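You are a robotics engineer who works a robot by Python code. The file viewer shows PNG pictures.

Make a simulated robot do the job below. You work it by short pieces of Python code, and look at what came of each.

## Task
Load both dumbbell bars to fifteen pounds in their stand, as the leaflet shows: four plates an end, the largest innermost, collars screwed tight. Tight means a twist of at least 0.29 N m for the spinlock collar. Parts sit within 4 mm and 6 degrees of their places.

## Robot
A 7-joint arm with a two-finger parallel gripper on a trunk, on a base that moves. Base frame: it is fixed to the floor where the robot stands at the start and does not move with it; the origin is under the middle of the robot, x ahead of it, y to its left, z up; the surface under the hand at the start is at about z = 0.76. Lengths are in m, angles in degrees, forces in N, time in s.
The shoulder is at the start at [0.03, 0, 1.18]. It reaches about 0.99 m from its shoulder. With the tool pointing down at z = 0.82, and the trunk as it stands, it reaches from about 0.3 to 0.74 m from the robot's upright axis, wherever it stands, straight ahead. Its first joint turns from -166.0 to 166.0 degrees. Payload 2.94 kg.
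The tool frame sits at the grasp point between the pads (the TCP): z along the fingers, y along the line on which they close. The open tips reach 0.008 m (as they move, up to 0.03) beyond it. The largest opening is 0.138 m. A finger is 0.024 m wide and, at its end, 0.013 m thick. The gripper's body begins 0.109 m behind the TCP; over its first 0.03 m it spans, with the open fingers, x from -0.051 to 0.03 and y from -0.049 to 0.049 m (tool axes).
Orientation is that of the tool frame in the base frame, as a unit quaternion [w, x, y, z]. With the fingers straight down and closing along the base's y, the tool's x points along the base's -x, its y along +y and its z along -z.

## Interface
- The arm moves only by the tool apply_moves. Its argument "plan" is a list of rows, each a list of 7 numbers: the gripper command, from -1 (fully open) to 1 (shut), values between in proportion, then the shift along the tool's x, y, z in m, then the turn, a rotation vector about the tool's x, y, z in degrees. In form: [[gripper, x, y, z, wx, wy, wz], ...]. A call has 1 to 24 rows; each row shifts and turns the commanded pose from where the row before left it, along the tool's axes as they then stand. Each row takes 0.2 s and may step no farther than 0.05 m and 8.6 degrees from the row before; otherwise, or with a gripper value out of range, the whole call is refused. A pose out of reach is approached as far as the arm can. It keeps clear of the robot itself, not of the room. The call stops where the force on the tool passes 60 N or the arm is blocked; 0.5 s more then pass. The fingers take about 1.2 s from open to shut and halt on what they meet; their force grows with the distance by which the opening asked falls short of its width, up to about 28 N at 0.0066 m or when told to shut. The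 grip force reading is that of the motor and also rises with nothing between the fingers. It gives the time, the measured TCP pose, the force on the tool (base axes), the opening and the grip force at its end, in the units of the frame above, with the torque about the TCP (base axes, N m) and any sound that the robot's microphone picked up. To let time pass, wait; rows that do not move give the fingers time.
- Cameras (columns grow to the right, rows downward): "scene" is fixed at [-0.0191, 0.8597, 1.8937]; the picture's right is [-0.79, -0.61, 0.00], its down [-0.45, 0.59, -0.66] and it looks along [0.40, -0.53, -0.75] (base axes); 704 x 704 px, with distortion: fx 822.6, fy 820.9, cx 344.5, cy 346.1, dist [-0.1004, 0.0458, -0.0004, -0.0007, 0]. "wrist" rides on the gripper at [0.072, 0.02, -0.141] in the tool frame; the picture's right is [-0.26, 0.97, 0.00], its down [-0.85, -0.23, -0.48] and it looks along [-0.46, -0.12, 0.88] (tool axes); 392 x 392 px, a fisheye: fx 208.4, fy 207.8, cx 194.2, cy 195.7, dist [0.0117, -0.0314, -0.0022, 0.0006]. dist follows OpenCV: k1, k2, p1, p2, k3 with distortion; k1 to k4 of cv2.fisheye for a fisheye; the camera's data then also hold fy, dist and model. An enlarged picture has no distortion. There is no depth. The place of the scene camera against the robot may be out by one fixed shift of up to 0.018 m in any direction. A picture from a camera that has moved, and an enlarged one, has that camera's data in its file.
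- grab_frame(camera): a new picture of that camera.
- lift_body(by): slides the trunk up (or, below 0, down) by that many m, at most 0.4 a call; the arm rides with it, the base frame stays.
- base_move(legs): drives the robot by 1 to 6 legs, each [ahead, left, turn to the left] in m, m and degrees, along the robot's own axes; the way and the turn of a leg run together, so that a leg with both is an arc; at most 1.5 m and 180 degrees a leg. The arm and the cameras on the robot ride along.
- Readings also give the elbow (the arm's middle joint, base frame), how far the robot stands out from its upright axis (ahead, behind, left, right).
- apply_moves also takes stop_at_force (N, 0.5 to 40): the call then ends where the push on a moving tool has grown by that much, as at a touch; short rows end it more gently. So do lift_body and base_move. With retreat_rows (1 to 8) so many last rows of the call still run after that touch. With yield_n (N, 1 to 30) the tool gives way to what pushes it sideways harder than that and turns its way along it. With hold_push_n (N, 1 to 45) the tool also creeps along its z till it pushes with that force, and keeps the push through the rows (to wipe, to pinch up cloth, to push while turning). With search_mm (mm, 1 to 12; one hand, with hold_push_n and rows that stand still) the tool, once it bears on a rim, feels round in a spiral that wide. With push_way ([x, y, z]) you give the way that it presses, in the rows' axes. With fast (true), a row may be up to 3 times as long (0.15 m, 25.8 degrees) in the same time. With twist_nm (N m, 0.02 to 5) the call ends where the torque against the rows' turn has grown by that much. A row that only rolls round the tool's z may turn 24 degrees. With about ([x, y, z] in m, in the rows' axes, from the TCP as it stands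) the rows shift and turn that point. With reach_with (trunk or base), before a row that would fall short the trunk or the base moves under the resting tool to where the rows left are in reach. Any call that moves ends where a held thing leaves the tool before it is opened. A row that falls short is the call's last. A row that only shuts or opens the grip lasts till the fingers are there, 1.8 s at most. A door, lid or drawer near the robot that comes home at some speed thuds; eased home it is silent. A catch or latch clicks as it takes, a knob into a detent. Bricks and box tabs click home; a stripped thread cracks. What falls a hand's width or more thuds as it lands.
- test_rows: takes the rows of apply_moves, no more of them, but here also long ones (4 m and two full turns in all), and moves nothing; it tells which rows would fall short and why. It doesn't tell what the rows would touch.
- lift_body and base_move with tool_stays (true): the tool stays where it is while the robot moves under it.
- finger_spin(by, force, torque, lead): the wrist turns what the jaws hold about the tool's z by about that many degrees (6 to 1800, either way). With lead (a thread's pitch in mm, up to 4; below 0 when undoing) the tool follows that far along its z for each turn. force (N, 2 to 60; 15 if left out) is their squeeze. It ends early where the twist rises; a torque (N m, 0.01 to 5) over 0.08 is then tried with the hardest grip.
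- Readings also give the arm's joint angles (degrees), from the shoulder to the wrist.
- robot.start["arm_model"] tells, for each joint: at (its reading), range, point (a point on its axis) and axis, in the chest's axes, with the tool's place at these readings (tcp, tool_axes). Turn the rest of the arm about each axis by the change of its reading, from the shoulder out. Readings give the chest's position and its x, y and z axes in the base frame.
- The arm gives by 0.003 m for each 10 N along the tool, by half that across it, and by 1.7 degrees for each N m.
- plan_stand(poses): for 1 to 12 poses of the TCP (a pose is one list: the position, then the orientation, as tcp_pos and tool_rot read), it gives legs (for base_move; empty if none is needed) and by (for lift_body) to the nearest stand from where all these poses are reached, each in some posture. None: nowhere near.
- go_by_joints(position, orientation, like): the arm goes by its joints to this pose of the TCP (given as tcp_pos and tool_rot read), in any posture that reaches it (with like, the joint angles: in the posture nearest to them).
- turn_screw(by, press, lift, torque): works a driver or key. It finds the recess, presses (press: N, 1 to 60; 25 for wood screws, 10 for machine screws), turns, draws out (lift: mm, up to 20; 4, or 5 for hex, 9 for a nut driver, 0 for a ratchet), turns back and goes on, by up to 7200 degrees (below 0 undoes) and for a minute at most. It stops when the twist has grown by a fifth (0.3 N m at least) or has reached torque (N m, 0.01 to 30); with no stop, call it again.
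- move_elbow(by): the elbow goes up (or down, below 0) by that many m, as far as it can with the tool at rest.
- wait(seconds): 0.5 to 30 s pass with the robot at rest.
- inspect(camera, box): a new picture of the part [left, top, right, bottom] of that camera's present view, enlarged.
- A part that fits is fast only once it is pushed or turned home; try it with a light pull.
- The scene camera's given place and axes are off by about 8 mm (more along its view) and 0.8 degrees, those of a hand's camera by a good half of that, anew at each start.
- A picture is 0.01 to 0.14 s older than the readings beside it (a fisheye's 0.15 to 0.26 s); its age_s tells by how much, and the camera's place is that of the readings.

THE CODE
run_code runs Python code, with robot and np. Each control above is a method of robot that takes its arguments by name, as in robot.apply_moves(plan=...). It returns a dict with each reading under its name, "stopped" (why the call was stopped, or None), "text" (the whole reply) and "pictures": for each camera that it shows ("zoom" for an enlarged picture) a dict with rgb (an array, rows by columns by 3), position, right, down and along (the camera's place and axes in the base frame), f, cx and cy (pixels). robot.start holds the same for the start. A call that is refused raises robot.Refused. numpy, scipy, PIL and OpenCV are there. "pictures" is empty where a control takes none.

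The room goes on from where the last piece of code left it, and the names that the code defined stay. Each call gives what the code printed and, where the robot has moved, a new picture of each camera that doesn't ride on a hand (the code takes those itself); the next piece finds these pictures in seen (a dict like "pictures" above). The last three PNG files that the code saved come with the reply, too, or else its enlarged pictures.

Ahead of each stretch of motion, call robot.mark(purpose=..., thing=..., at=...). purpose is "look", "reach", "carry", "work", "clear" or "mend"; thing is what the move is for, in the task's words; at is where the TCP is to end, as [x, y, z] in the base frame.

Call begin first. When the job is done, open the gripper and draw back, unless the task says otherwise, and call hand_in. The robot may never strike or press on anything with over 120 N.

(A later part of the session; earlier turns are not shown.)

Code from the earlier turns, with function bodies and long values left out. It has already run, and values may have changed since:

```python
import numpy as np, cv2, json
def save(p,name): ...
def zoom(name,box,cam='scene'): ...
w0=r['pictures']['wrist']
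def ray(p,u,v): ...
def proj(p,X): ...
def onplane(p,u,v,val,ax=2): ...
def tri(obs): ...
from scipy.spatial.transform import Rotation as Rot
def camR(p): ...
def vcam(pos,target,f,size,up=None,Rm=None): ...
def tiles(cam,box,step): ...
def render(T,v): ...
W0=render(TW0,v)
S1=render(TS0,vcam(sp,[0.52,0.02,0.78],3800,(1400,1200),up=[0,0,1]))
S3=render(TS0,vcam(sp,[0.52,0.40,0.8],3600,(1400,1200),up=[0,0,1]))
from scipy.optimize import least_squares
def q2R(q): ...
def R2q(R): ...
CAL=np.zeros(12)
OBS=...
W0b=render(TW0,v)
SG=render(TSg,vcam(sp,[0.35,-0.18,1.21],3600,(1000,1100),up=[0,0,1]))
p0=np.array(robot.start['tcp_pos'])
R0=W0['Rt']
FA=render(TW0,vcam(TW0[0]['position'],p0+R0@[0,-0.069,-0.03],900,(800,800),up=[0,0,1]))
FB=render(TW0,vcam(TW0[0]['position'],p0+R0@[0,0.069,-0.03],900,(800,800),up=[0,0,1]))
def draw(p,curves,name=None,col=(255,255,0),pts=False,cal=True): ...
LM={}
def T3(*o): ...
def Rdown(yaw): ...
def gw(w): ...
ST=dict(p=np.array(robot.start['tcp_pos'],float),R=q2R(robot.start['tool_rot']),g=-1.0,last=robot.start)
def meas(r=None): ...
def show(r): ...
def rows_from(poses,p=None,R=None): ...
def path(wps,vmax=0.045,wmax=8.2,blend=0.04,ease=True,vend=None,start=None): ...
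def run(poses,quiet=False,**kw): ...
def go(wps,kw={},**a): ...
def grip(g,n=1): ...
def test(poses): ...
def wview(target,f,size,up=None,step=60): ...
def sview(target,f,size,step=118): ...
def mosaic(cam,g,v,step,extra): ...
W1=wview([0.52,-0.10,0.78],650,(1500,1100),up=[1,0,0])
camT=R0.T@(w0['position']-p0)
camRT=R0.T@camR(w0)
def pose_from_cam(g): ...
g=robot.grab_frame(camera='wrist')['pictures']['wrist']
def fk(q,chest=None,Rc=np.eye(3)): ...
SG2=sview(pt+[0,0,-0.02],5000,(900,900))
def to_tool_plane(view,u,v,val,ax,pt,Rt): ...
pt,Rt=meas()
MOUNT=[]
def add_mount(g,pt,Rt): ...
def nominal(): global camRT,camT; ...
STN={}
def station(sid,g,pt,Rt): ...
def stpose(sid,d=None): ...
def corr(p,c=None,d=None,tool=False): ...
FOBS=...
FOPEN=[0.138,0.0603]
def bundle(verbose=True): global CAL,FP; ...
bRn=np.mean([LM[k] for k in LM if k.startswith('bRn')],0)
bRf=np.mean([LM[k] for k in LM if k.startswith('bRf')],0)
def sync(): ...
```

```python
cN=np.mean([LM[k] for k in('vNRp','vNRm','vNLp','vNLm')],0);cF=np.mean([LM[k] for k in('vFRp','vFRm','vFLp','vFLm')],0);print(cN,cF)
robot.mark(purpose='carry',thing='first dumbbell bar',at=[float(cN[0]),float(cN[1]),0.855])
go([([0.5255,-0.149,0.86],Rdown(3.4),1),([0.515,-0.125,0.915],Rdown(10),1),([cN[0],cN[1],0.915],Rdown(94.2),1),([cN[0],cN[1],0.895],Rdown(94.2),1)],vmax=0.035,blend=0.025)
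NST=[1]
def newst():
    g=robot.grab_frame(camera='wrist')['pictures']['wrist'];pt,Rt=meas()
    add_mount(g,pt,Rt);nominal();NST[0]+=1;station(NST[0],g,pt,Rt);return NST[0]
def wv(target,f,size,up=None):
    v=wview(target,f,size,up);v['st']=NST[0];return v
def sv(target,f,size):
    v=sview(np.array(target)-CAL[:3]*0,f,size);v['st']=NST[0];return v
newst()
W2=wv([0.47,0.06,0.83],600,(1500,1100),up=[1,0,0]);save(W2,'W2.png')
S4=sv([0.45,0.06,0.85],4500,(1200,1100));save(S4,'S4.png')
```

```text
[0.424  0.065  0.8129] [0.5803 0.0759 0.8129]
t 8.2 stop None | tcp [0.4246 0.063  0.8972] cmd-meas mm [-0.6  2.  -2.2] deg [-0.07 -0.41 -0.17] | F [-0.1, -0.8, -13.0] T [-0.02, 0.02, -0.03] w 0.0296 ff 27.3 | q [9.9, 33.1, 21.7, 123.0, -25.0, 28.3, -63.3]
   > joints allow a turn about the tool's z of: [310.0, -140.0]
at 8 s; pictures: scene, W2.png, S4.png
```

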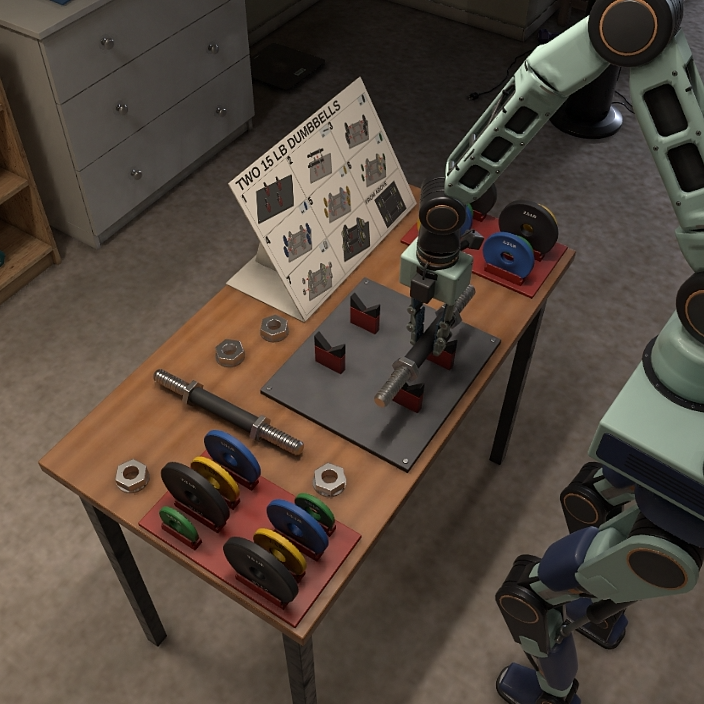

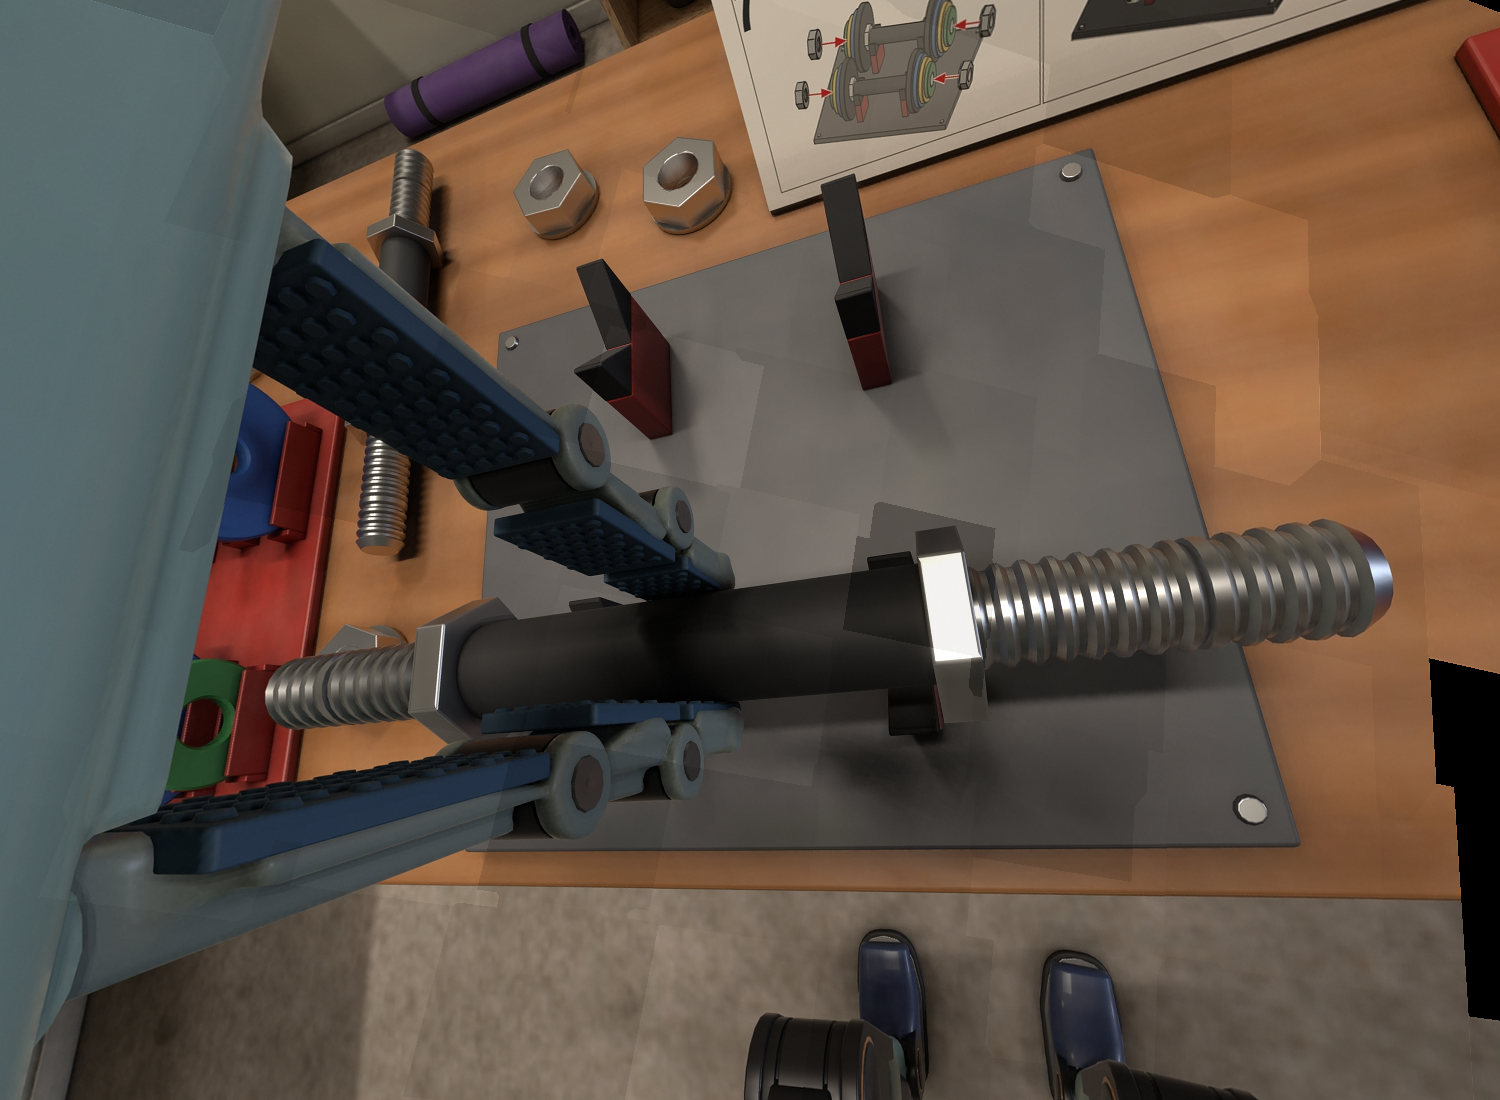

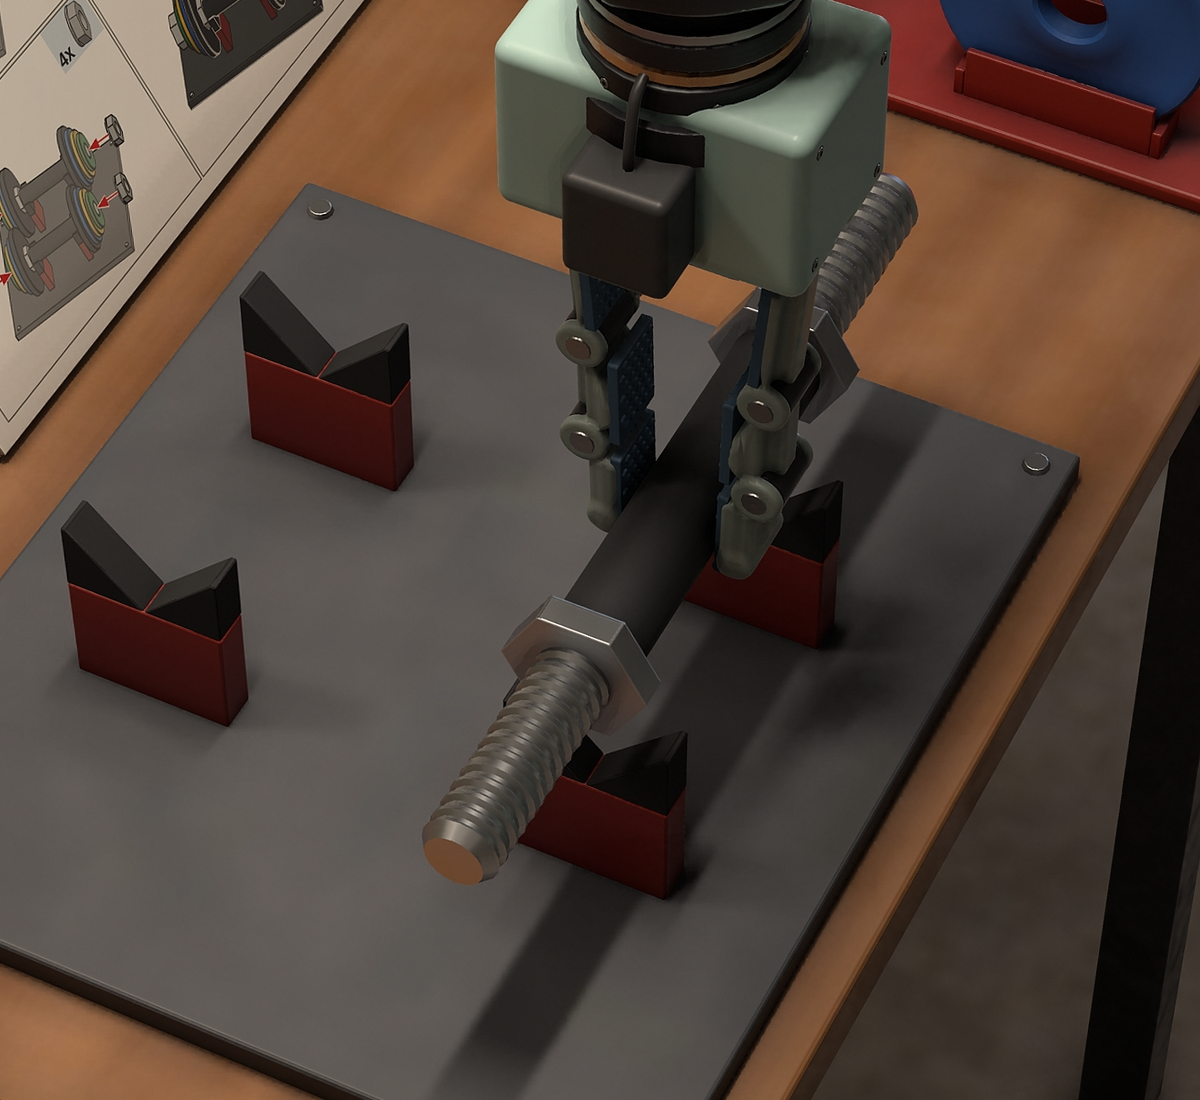

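```python
OBS['sFR'].append((W2,1071,170));OBS['sNR'].append((W2,1250,810));OBS['sFL'].append((W2,511,342))
OBS['vFLp'].append((W2,606,349));OBS['vFLm'].append((W2,632,344));OBS['vFRp'].append((W2,839,281));OBS['lfL'].append((W2,773,213))
OBS['hL+i']=[(S4,552,597),(W2,444,624)];OBS['hL-i']=[(S4,625,622),(W2,436,709)];OBS['hL-o']=[(S4,613,643),(W2,410,711)];OBS['hL+o']=[(S4,538,616),(W2,418,628)]
bundle()
zt=np.mean([LM[k][2] for k in LM if k.startswith('hL')])
hR=[onplane(corr(W2),u,v,zt) for u,v in[(919,558),(937,661),(963,552),(980,656)]];print(np.array(hR))
hL=[LM[k] for k in('hL+i','hL-i','hL+o','hL-o')]
cb=(np.mean(hR,0)+np.mean(hL,0))/2;d=np.mean(hL,0)-np.mean(hR,0)
print('bar centre',cb,'len',np.linalg.norm(d),'yaw',np.degrees(np.arctan2(d[1],d[0])),'tcp',stpose(2)[0])
cN=np.mean([LM[k] for k in('vNRp','vNRm','vNLp','vNLm')],0);cF=np.mean([LM[k] for k in('vFRp','vFRm','vFLp','vFLm')],0);print(cN,cF)
print('yaw stand',np.degrees(np.arctan2(*(LM['sFR']-LM['sNR'])[[1,0]])),np.degrees(np.arctan2(*(LM['sFL']-LM['sFR'])[[1,0]])),np.mean([LM[k] for k in('sFR','sNR','sFL','sNL')],0))
```

```text
scene [ 0.004   0.0102 -0.0001] [-0.0177  0.2358 -0.0072] wrist [-0.0024  0.0035  0.0063] [-0.0759 -0.0571 -0.2056] fp [0.0117 0.001  0.0355 0.0081 0.0297] cost 76.31193419790652
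sd [0.0028 0.0035 0.0033] [0.0004 0.0003 0.001 ] [0.0801 0.0974 0.1056]
st 0 [-0.03  0.11 -0.15] [ 0.02 -0.03 -0.03]
st 1 [ 0.12 -0.04  0.97] [0.01 0.31 0.05]
st 2 [-0.08 -0.08 -0.23] [ 0.11 -0.01 -0.01]
sFR [ 0.6518 -0.0782  0.7721] [0.0008 0.0006 0.0014]
sNR [ 0.3757 -0.0977  0.7721] [0.0004 0.0004 0.0014]
sFL [0.6292 0.2377 0.772 ] [0.0009 0.001  0.0014]
sNL [0.3536 0.2183 0.772 ] [0.0007 0.001  0.0014]
vNRp [0.428  0.0143 0.8135] [0.0005 0.0005 0.0013]
vNRm [0.429  0.0011 0.8129] [0.0005 0.0005 0.0013]
vNLp [0.4197 0.1279 0.8139] [0.0005 0.0008 0.0013]
vNLm [0.4209 0.1149 0.8133] [0.0006 0.0008 0.0013]
rRN [ 0.3755 -0.2479  0.7651] [0.0006 0.0006 0.0015]
rRF [ 0.673  -0.2271  0.7656] [0.0011 0.0008 0.0017]
lfL [0.6855 0.0703 0.7605] [0.0012 0.0008 0.0016]
rLN [0.3324 0.368  0.7658] [0.0013 0.0016 0.0017]
vFRp [0.5842 0.0249 0.814 ] [0.0007 0.0006 0.0014]
vFRm [0.5851 0.0116 0.8135] [0.0008 0.0006 0.0014]
vFLp [0.576  0.1391 0.8141] [0.0007 0.0008 0.0013]
vFLm [0.5767 0.1261 0.8133] [0.0008 0.0008 0.0014]
bRn++ [ 0.4582 -0.1413  0.8004] [0.0005 0.0005 0.0015]
bRn+- [ 0.46   -0.1654  0.7997] [0.0006 0.0011 0.0019]
bRn-- [ 0.4508 -0.1652  0.8019] [0.0006 0.0009 0.0017]
bRn-+ [ 0.4492 -0.1414  0.8009] [0.0005 0.0004 0.0015]
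bRf++ [ 0.6008 -0.133   0.7996] [0.0008 0.0007 0.0016]
bRf+- [ 0.6024 -0.1569  0.7996] [0.0009 0.0009 0.0017]
bRf-- [ 0.5927 -0.1573  0.8021] [0.0008 0.0007 0.0015]
bRf-+ [ 0.5909 -0.1332  0.8012] [0.0008 0.0006 0.0015]
hL+i [0.4306 0.1303 0.8971] [0.0006 0.0008 0.0012]
hL-i [0.4069 0.1282 0.8978] [0.0005 0.0008 0.0012]
hL-o [0.4062 0.1371 0.8979] [0.0006 0.0009 0.0012]
hL+o [0.4298 0.1392 0.8977] [0.0006 0.0008 0.0012]
('vNLm', 'w', 0, array([-0.922 ,  0.3007]))
('rRN', 'w', 0, array([-0.1788,  0.9546]))
('lfL', 'w', 1, array([-0.7502,  1.0569]))
('rLN', 'w', 0, array([-1.064 ,  0.3447]))
('bRn+-', 'w', 0, array([-0.9995, -0.6213]))
('bRn+-', 'w', 1, array([ 1.0199, -0.061 ]))
('bRn--', 'w', 0, array([-1.7346,  1.33  ]))
('bRn-+', 'w', 0, array([0.0511, 0.8392]))
('bRf++', 'w', 0, array([ 0.5509, -0.8102]))
('bRf+-', 'w', 1, array([1.1401, 0.2374]))
('fing', 'w', 0, array([-0.8986,  0.2016]))
('fing', 'w', 0, array([ 1.1938, -0.2358]))
('fing', 's', 1, array([ 0.4679, -1.0103]))
('fing', 's', 1, array([-0.2317,  1.1419]))
('fing', 'w', 1, array([ 0.0602, -1.3469]))
[[ 0.4394 -0.0028  0.8976]
 [ 0.4168 -0.0049  0.8976]
 [ 0.44   -0.0121  0.8976]
 [ 0.4176 -0.0135  0.8976]]
bar centre [0.4234 0.0627 0.8976] len 0.14238708191160881 yaw 94.04848772058716 tcp [0.4236 0.063  0.8972]
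[0.4244 0.0645 0.8134] [0.5805 0.0755 0.8137]
yaw stand 4.036804505088702 94.09079741758993 [0.5026 0.07   0.772 ]
at 8 s; pictures: none, as the robot has not moved
```

```python
YAW=94.05
pc=ST['p']+[0.0008,0.0018,0]
go([(pc+[0,0,-0.034],ST['R'],1)],vmax=0.02)
r=run([(pc+[0,0,-0.034-0.003*i],ST['R'],1) for i in range(1,6)],stop_at_force=6)
```

```text
t 9.3 stop None | tcp [0.4262 0.064  0.863 ] cmd-meas mm [-1.4  2.8 -2. ] deg [-0.07 -0.41 -0.1 ] | F [-0.1, -0.6, -12.7] T [0.01, -0.05, 0.01] w 0.0296 ff 28.1 | q [6.7, 38.1, 18.2, 121.9, -27.8, 24.2, -60.7]
   > joints allow a turn about the tool's z of: [310.0, -140.0]
t 10.8 stop stopped in row 5: the force on the tool changed by as much as was asked; the commanded pose now lies on the row's line, as far along as the tool got | tcp [0.4244 0.0634 0.856 ] cmd-meas mm [  0.4   3.4 -10. ] deg [ 0.25 -0.07 -0.1 ] | F [-1.8, -0.5, -10.3] T [-0.19, -0.03, -0.08] w 0.0296 ff 27.2 | q [5.3, 38.9, 16.9, 122.2, -28.8, 22.8, -59.5]
   > joints allow a turn about the tool's z of: [320.0, -140.0]
   > stopped in row 5: the force on the tool changed by as much as was asked; the commanded pose now lies on the row's line, as far along as the tool got
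at 11 s; pictures: scene
```

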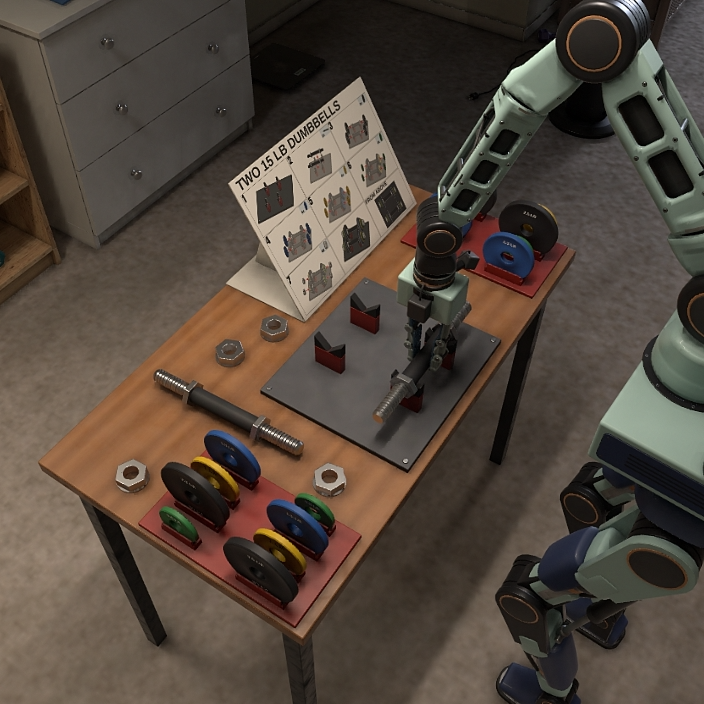

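```python
newst()
W3=wv([0.424,0.045,0.83],700,(1200,600),up=[1,0,0]);save(W3,'W3.png')
S5=sv([0.424,0.065,0.83],5000,(800,900));save(S5,'S5.png')
```

```text
at 11 s; pictures: W3.png, S5.png
```

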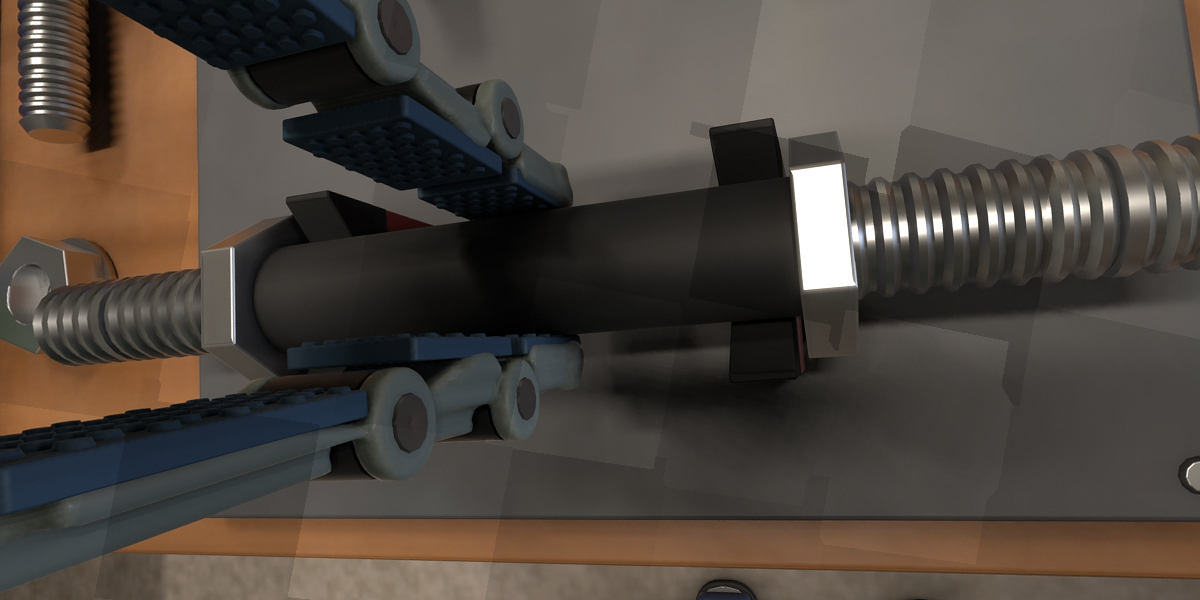

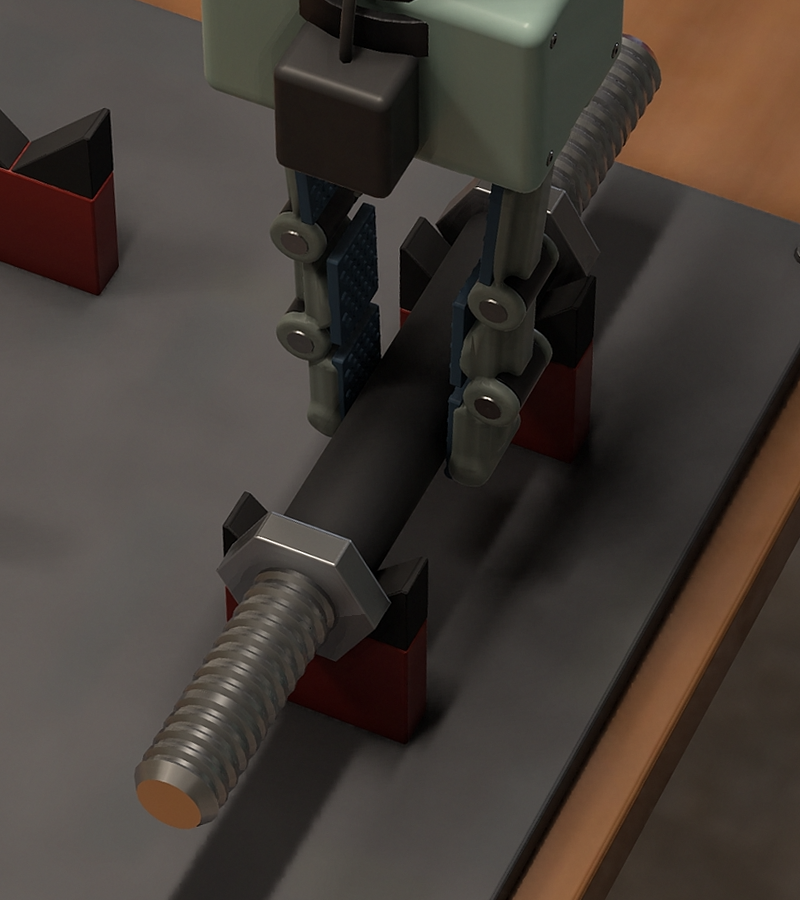

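```python
c3=corr(S3)
n=np.mean([onplane(c3,u,v,0.8008) for u,v in[(797,338),(813,349),(770,388),(752,376)]],0)
f=np.mean([onplane(c3,u,v,0.8008) for u,v in[(530,137),(546,148),(503,183),(487,172)]],0)
bL=(n+f)/2;yL=np.degrees(np.arctan2(*(f-n)[[1,0]]));print(bL,yL,np.linalg.norm(f-n))
sync()
P=ST['p'].copy()
pl=path([(P+[0,0,0.065],ST['R'],gw(0.055)),([bL[0]-0.02,bL[1]-0.03,0.925],Rdown(yL+8),gw(0.055)),([bL[0],bL[1],0.88],Rdown(yL),gw(0.055))],start=(P,ST['R'],gw(0.055)),blend=0.025)
rr=robot.test_rows(plan=rows_from(pl+[(np.r_[bL[:2],0.799],Rdown(yL),0)]));print(rr['text'])
```

```text
[0.6493 0.3254 0.8008] 5.892891874365596 0.14257149097405525
every row is in reach
at 11 s; pictures: scene
```

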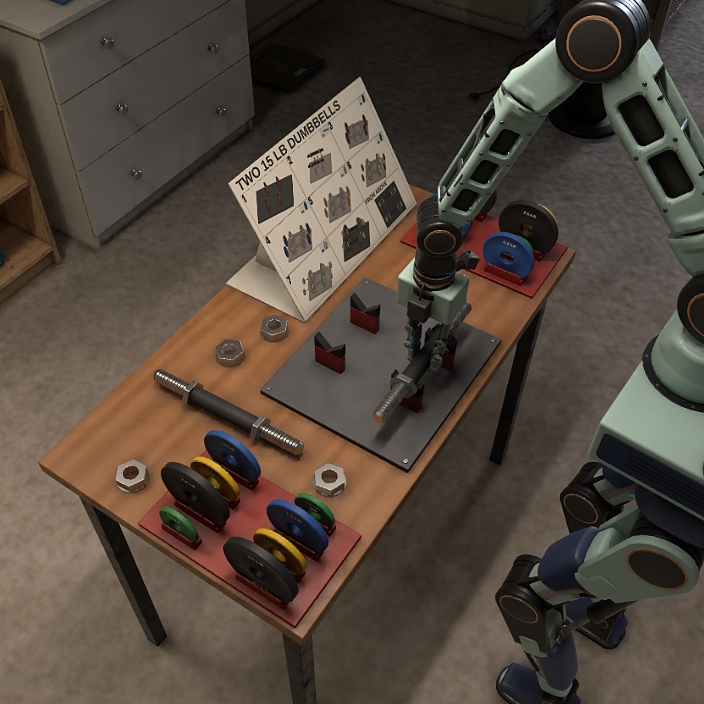

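```python
robot.mark(purpose='clear',thing='first dumbbell bar',at=[float(P[0]),float(P[1]),0.92])
grip(gw(0.055))
robot.mark(purpose='reach',thing='second dumbbell bar',at=[float(bL[0]),float(bL[1]),0.80])
run(pl)
newst()
W4=wv([0.58,0.33,0.78],600,(1500,1100),up=[1,0,0]);save(W4,'W4.png')
```

```text
t 11.6 stop None | tcp [0.4256 0.0642 0.8553] cmd-meas mm [-1.2 -0.8  0.7] deg [0. 0. 0.] | F [-1.0, 0.4, -0.2] T [0.01, -0.01, -0.01] w 0.0552 ff 0.1 | q [5.2, 39.1, 16.8, 121.8, -28.8, 23.0, -59.4]
   > mean force: [-0.18, -0.31, -3.48]
   > joints allow a turn about the tool's z of: [320.0, -140.0]
t 14.9 stop None | tcp [0.6473 0.3274 0.8807] cmd-meas mm [ 2.  -2.  -0.7] deg [ 0.01 -0.23 -0.18] | F [-0.2, 0.0, -0.8] T [0.0, 0.02, 0.0] w 0.0552 ff 0.0 | q [-27.0, 76.1, 3.2, 32.9, -3.2, 71.2, 22.8]
   > joints allow a turn about the tool's z of: [160.0, -200.0]
at 15 s; pictures: scene, W4.png
```

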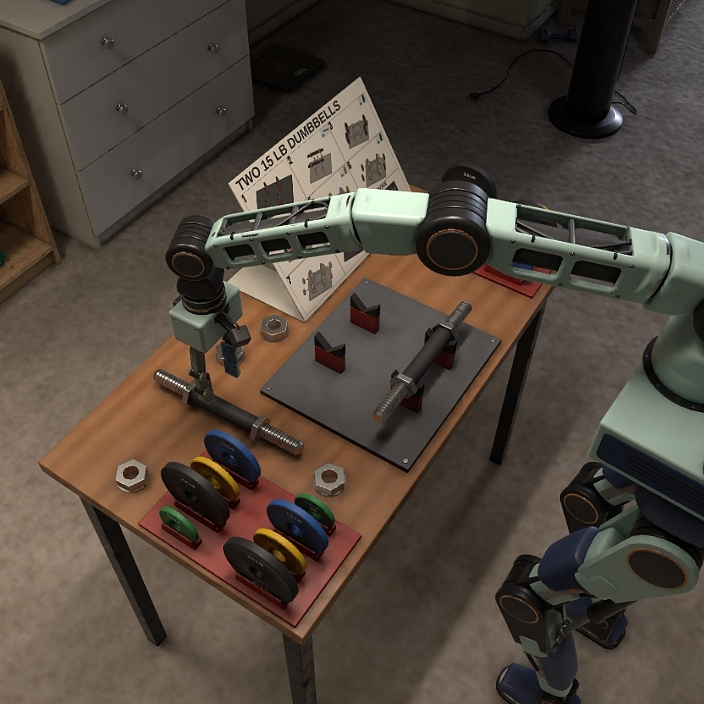

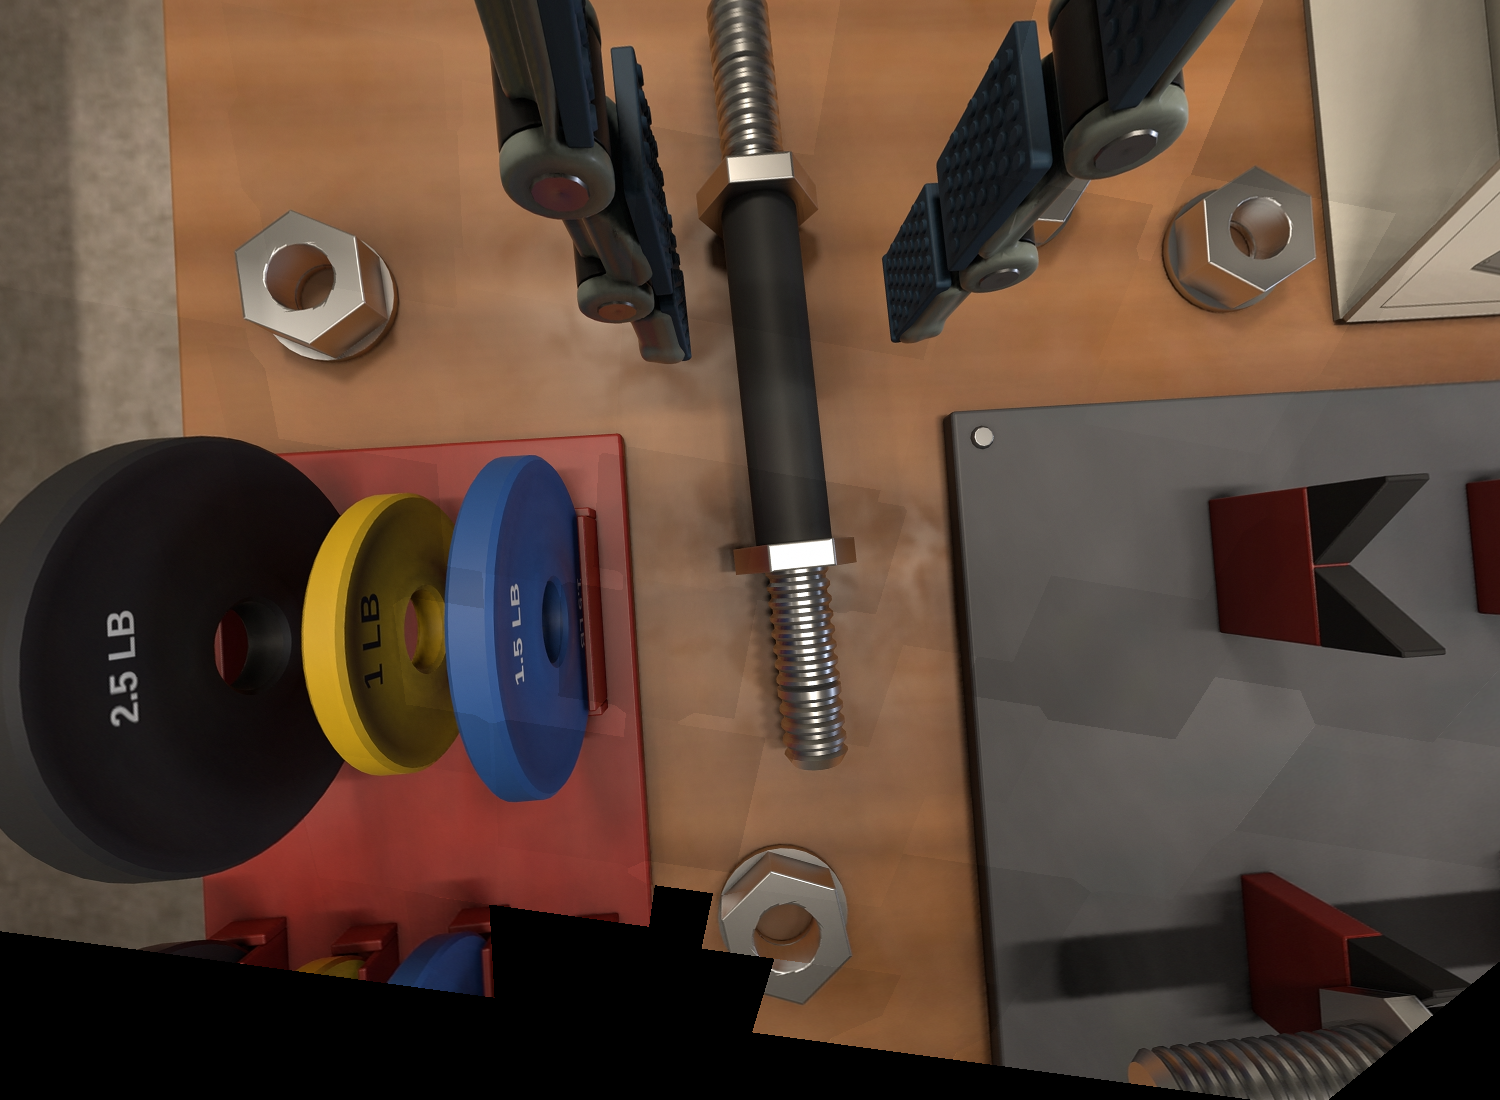

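```python
OBS['sFL'].append((W4,982,437));OBS['vFLp'].append((W4,1314,566));OBS['vFLm'].append((W4,1350,564));OBS['lfL'].append((W4,1337,322))
OBS['rLF']=[(W4,621,435),(W0b,734,293)]
for k,a,b in[('n+-',(797,338),(833,540)),('n--',(813,349),(835,563)),('n-+',(770,388),(770,568)),('n++',(752,376),(769,545)),('f+-',(530,137),(790,153)),('f--',(546,148),(793,177)),('f-+',(503,183),(728,183)),('f++',(487,172),(726,158))]:
    OBS['bL'+k]=[(S3,*a),(W4,*b)]
for i,(a,b) in enumerate(zip([(160,449),(226,432),(280,466),(258,521),(192,539),(141,503)],[(291,211),(355,236),(366,302),(312,343),(245,318),(237,252)])): OBS['cA%d'%i]=[(S3,*a),(W4,*b)]
for i,(a,b) in enumerate(zip([(104,520),(162,499),(218,521),(215,570),(152,594),(98,570)],[(1254,167),(1312,195),(1314,259),(1261,291),(1209,261),(1205,197)])): OBS['cC%d'%i]=[(S1,*a),(W4,*b)]
for k in [k for k in OBS if k.startswith('bR')]: OBS[k]=[o for o in OBS[k] if o[0] is not W0]
bundle()
n=np.mean([LM[k] for k in LM if k.startswith('bLn')],0);f=np.mean([LM[k] for k in LM if k.startswith('bLf')],0)
bL=(n+f)/2;yL=np.degrees(np.arctan2(*(f-n)[[1,0]]));print(bL,yL,np.linalg.norm(f-n))
```

```text
scene [ 0.0027  0.0089 -0.0002] [0.0177 0.1829 0.0264] wrist [-0.0022  0.0039  0.0064] [-0.0139 -0.0786 -0.1696] fp [0.0117 0.0011 0.0355 0.0082 0.0296] cost 66.68789746948438
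sd [0.0023 0.0022 0.0024] [0.0004 0.0003 0.001 ] [0.0748 0.0887 0.0699]
st 0 [-0.1   0.07 -0.13] [ 0.03 -0.03 -0.04]
st 1 [ 0.15 -0.    0.97] [-0.    0.25  0.07]
st 2 [-0.01 -0.07 -0.52] [0.08 0.   0.  ]
st 4 [-0.04 -0.    0.08] [-0.02 -0.01 -0.03]
sFR [ 0.652  -0.0786  0.7718] [0.0006 0.0005 0.0011]
sNR [ 0.3758 -0.0978  0.7718] [0.0004 0.0004 0.0011]
sFL [0.6294 0.2375 0.7717] [0.0005 0.0005 0.0011]
sNL [0.3538 0.2179 0.7718] [0.0005 0.0006 0.0011]
vNRp [0.4282 0.0141 0.8135] [0.0004 0.0005 0.0011]
vNRm [0.4291 0.0009 0.8128] [0.0004 0.0004 0.0011]
vNLp [0.4199 0.1275 0.8137] [0.0004 0.0006 0.0011]
vNLm [0.4211 0.1146 0.8131] [0.0005 0.0005 0.0011]
rRN [ 0.3756 -0.2479  0.765 ] [0.0005 0.0006 0.0013]
rRF [ 0.6736 -0.2276  0.7649] [0.001  0.0007 0.0015]
lfL [0.6859 0.0702 0.7599] [0.0006 0.0005 0.0011]
rLN [0.3326 0.3676 0.7656] [0.0013 0.0011 0.0016]
vFRp [0.5843 0.0247 0.814 ] [0.0005 0.0005 0.0012]
vFRm [0.5851 0.0115 0.8135] [0.0006 0.0005 0.0012]
vFLp [0.5761 0.1388 0.814 ] [0.0004 0.0004 0.0011]
vFLm [0.5766 0.1255 0.8136] [0.0004 0.0005 0.0011]
bRn++ [ 0.4585 -0.1415  0.8005] [0.0005 0.0005 0.0013]
bRn+- [ 0.4599 -0.1641  0.8015] [0.0005 0.0006 0.0013]
bRn-- [ 0.4505 -0.1645  0.8025] [0.0005 0.0005 0.0013]
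bRn-+ [ 0.4491 -0.1414  0.8006] [0.0005 0.0005 0.0013]
bRf++ [ 0.6014 -0.1335  0.7992] [0.0006 0.0005 0.0013]
bRf+- [ 0.6019 -0.1557  0.8011] [0.0007 0.0006 0.0013]
bRf-- [ 0.5925 -0.1569  0.8025] [0.0007 0.0006 0.0014]
bRf-+ [ 0.5912 -0.1335  0.8008] [0.0006 0.0005 0.0013]
hL+i [0.4306 0.1299 0.897 ] [0.0004 0.0005 0.0011]
hL-i [0.407  0.1279 0.8977] [0.0004 0.0006 0.0011]
hL-o [0.4062 0.1368 0.8978] [0.0005 0.0006 0.0011]
hL+o [0.4299 0.1388 0.8976] [0.0004 0.0006 0.0011]
rLF [0.6294 0.3878 0.7652] [0.0008 0.0007 0.0015]
bLn+- [0.585  0.305  0.7986] [0.0006 0.0006 0.0016]
bLn-- [0.5766 0.3044 0.7997] [0.0006 0.0006 0.0015]
bLn-+ [0.5747 0.3278 0.7974] [0.0006 0.0005 0.0015]
bLn++ [0.5833 0.3285 0.7967] [0.0006 0.0006 0.0016]
bLf+- [0.7261 0.3211 0.801 ] [0.0013 0.0006 0.0021]
bLf-- [0.7173 0.32   0.8011] [0.0013 0.0006 0.0021]
bLf-+ [0.7147 0.3437 0.8006] [0.0011 0.0005 0.0018]
bLf++ [0.7242 0.3445 0.7998] [0.0012 0.0005 0.0019]
cA0 [0.7126 0.5131 0.779 ] [0.0008 0.0007 0.0013]
cA1 [0.7036 0.4891 0.7783] [0.0008 0.0007 0.0014]
cA2 [0.6769 0.4835 0.7798] [0.0008 0.0007 0.0015]
cA3 [0.6615 0.5044 0.7786] [0.0008 0.0008 0.0014]
cA4 [0.6701 0.5285 0.7802] [0.0008 0.0008 0.0014]
cA5 [0.6963 0.5331 0.7789] [0.0008 0.0008 0.0014]
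cC0 [0.7457 0.1202 0.7735] [0.0021 0.0025 0.0031]
cC1 [0.7278 0.1046 0.783 ] [0.0017 0.0024 0.0026]
cC2 [0.7046 0.0984 0.7772] [0.0012 0.0017 0.0021]
cC3 [0.6936 0.1158 0.7709] [0.0012 0.0017 0.0022]
cC4 [0.7031 0.1431 0.7764] [0.0016 0.0021 0.0029]
cC5 [0.7308 0.1433 0.7751] [0.0035 0.0041 0.0052]
('vNLm', 'w', 0, array([-0.8951,  0.3068]))
('lfL', 'w', 1, array([-0.3968,  1.3287]))
('rLN', 'w', 0, array([-1.3916,  0.3633]))
('vFLm', 's', None, array([ 0.8089, -0.1726]))
('fing', 'w', 0, array([-0.9958,  0.1761]))
('fing', 'w', 0, array([-0.8051,  0.1011]))
('fing', 'w', 0, array([ 1.1653, -0.2323]))
('fing', 's', 1, array([ 0.4826, -0.9636]))
('fing', 's', 1, array([-0.2321,  1.1888]))
('fing', 'w', 1, array([ 0.0924, -1.4713]))
[0.6502 0.3244 0.7993] 6.460534379029316 0.1415988807438712
at 15 s; pictures: none, as the robot has not moved
```

```python
for k in [k for k in OBS if k.startswith('cC')]: OBS.pop(k);LM.pop(k)
cN=np.mean([LM[k] for k in('vNRp','vNRm','vNLp','vNLm')],0);cF=np.mean([LM[k] for k in('vFRp','vFRm','vFLp','vFLm')],0);print(cN,cF)
ST['p'],ST['R']=stpose(NST[0])
go([([0.650,0.3245,0.799],Rdown(6.3),gw(0.05))],vmax=0.035)
r=grip(1.0)
assert 0.027<r['grip_width']<0.033
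pg=meas()[0]
robot.mark(purpose='carry',thing='second dumbbell bar',at=[float(cF[0]),float(cF[1]),0.855])
sync()
go([(pg+[0,0,0.06],Rdown(6.3),1),([0.625,0.29,0.92],Rdown(14),1),([0.585,0.17,0.92],Rdown(70),1),([cF[0],cF[1],0.915],Rdown(YAW),1),([cF[0],cF[1],0.895],Rdown(YAW),1)],vmax=0.035,blend=0.025)
newst()
W5=wv([0.53,0.03,0.83],600,(1500,1100),up=[1,0,0]);save(W5,'W5.png')
S6=sv([0.51,0.07,0.85],4200,(1300,1100));save(S6,'S6.png')
```

```text
[0.4246 0.0643 0.8133] [0.5805 0.0751 0.8138]
t 16.3 stop None | tcp [0.6535 0.3253 0.7956] cmd-meas mm [-3.5 -0.8  3.4] deg [-0.24  0.1  -0.24] | F [-0.2, -0.4, 0.5] T [0.03, 0.0, 0.01] w 0.0499 ff 0.2 | q [-26.9, 88.6, 3.2, 21.1, -3.2, 70.1, 21.6]
   > joints allow a turn about the tool's z of: [150.0, -200.0]
t 17.1 stop None | tcp [0.6531 0.3244 0.7975] cmd-meas mm [-3.1  0.1  1.5] deg [-0.12  0.11 -0.12] | F [0.1, -2.9, 0.1] T [-0.02, 0.0, -0.02] w 0.0299 ff 27.9 | q [-26.9, 88.6, 3.2, 21.2, -3.3, 70.1, 21.7]
   > mean force: [-0.01, -1.29, -0.09]
   > joints allow a turn about the tool's z of: [150.0, -200.0]
t 21.5 stop None | tcp [0.5785 0.0767 0.8953] cmd-meas mm [ 2.  -1.6 -0.3] deg [-0.15 -0.33 -0.16] | F [0.5, 0.3, -13.8] T [0.05, 0.03, 0.06] w 0.0299 ff 27.7 | q [6.4, 49.2, 20.8, 89.4, -22.0, 45.7, -70.8]
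   > joints allow a turn about the tool's z of: [300.0, -120.0]
at 21 s; pictures: scene, W5.png, S6.png
```

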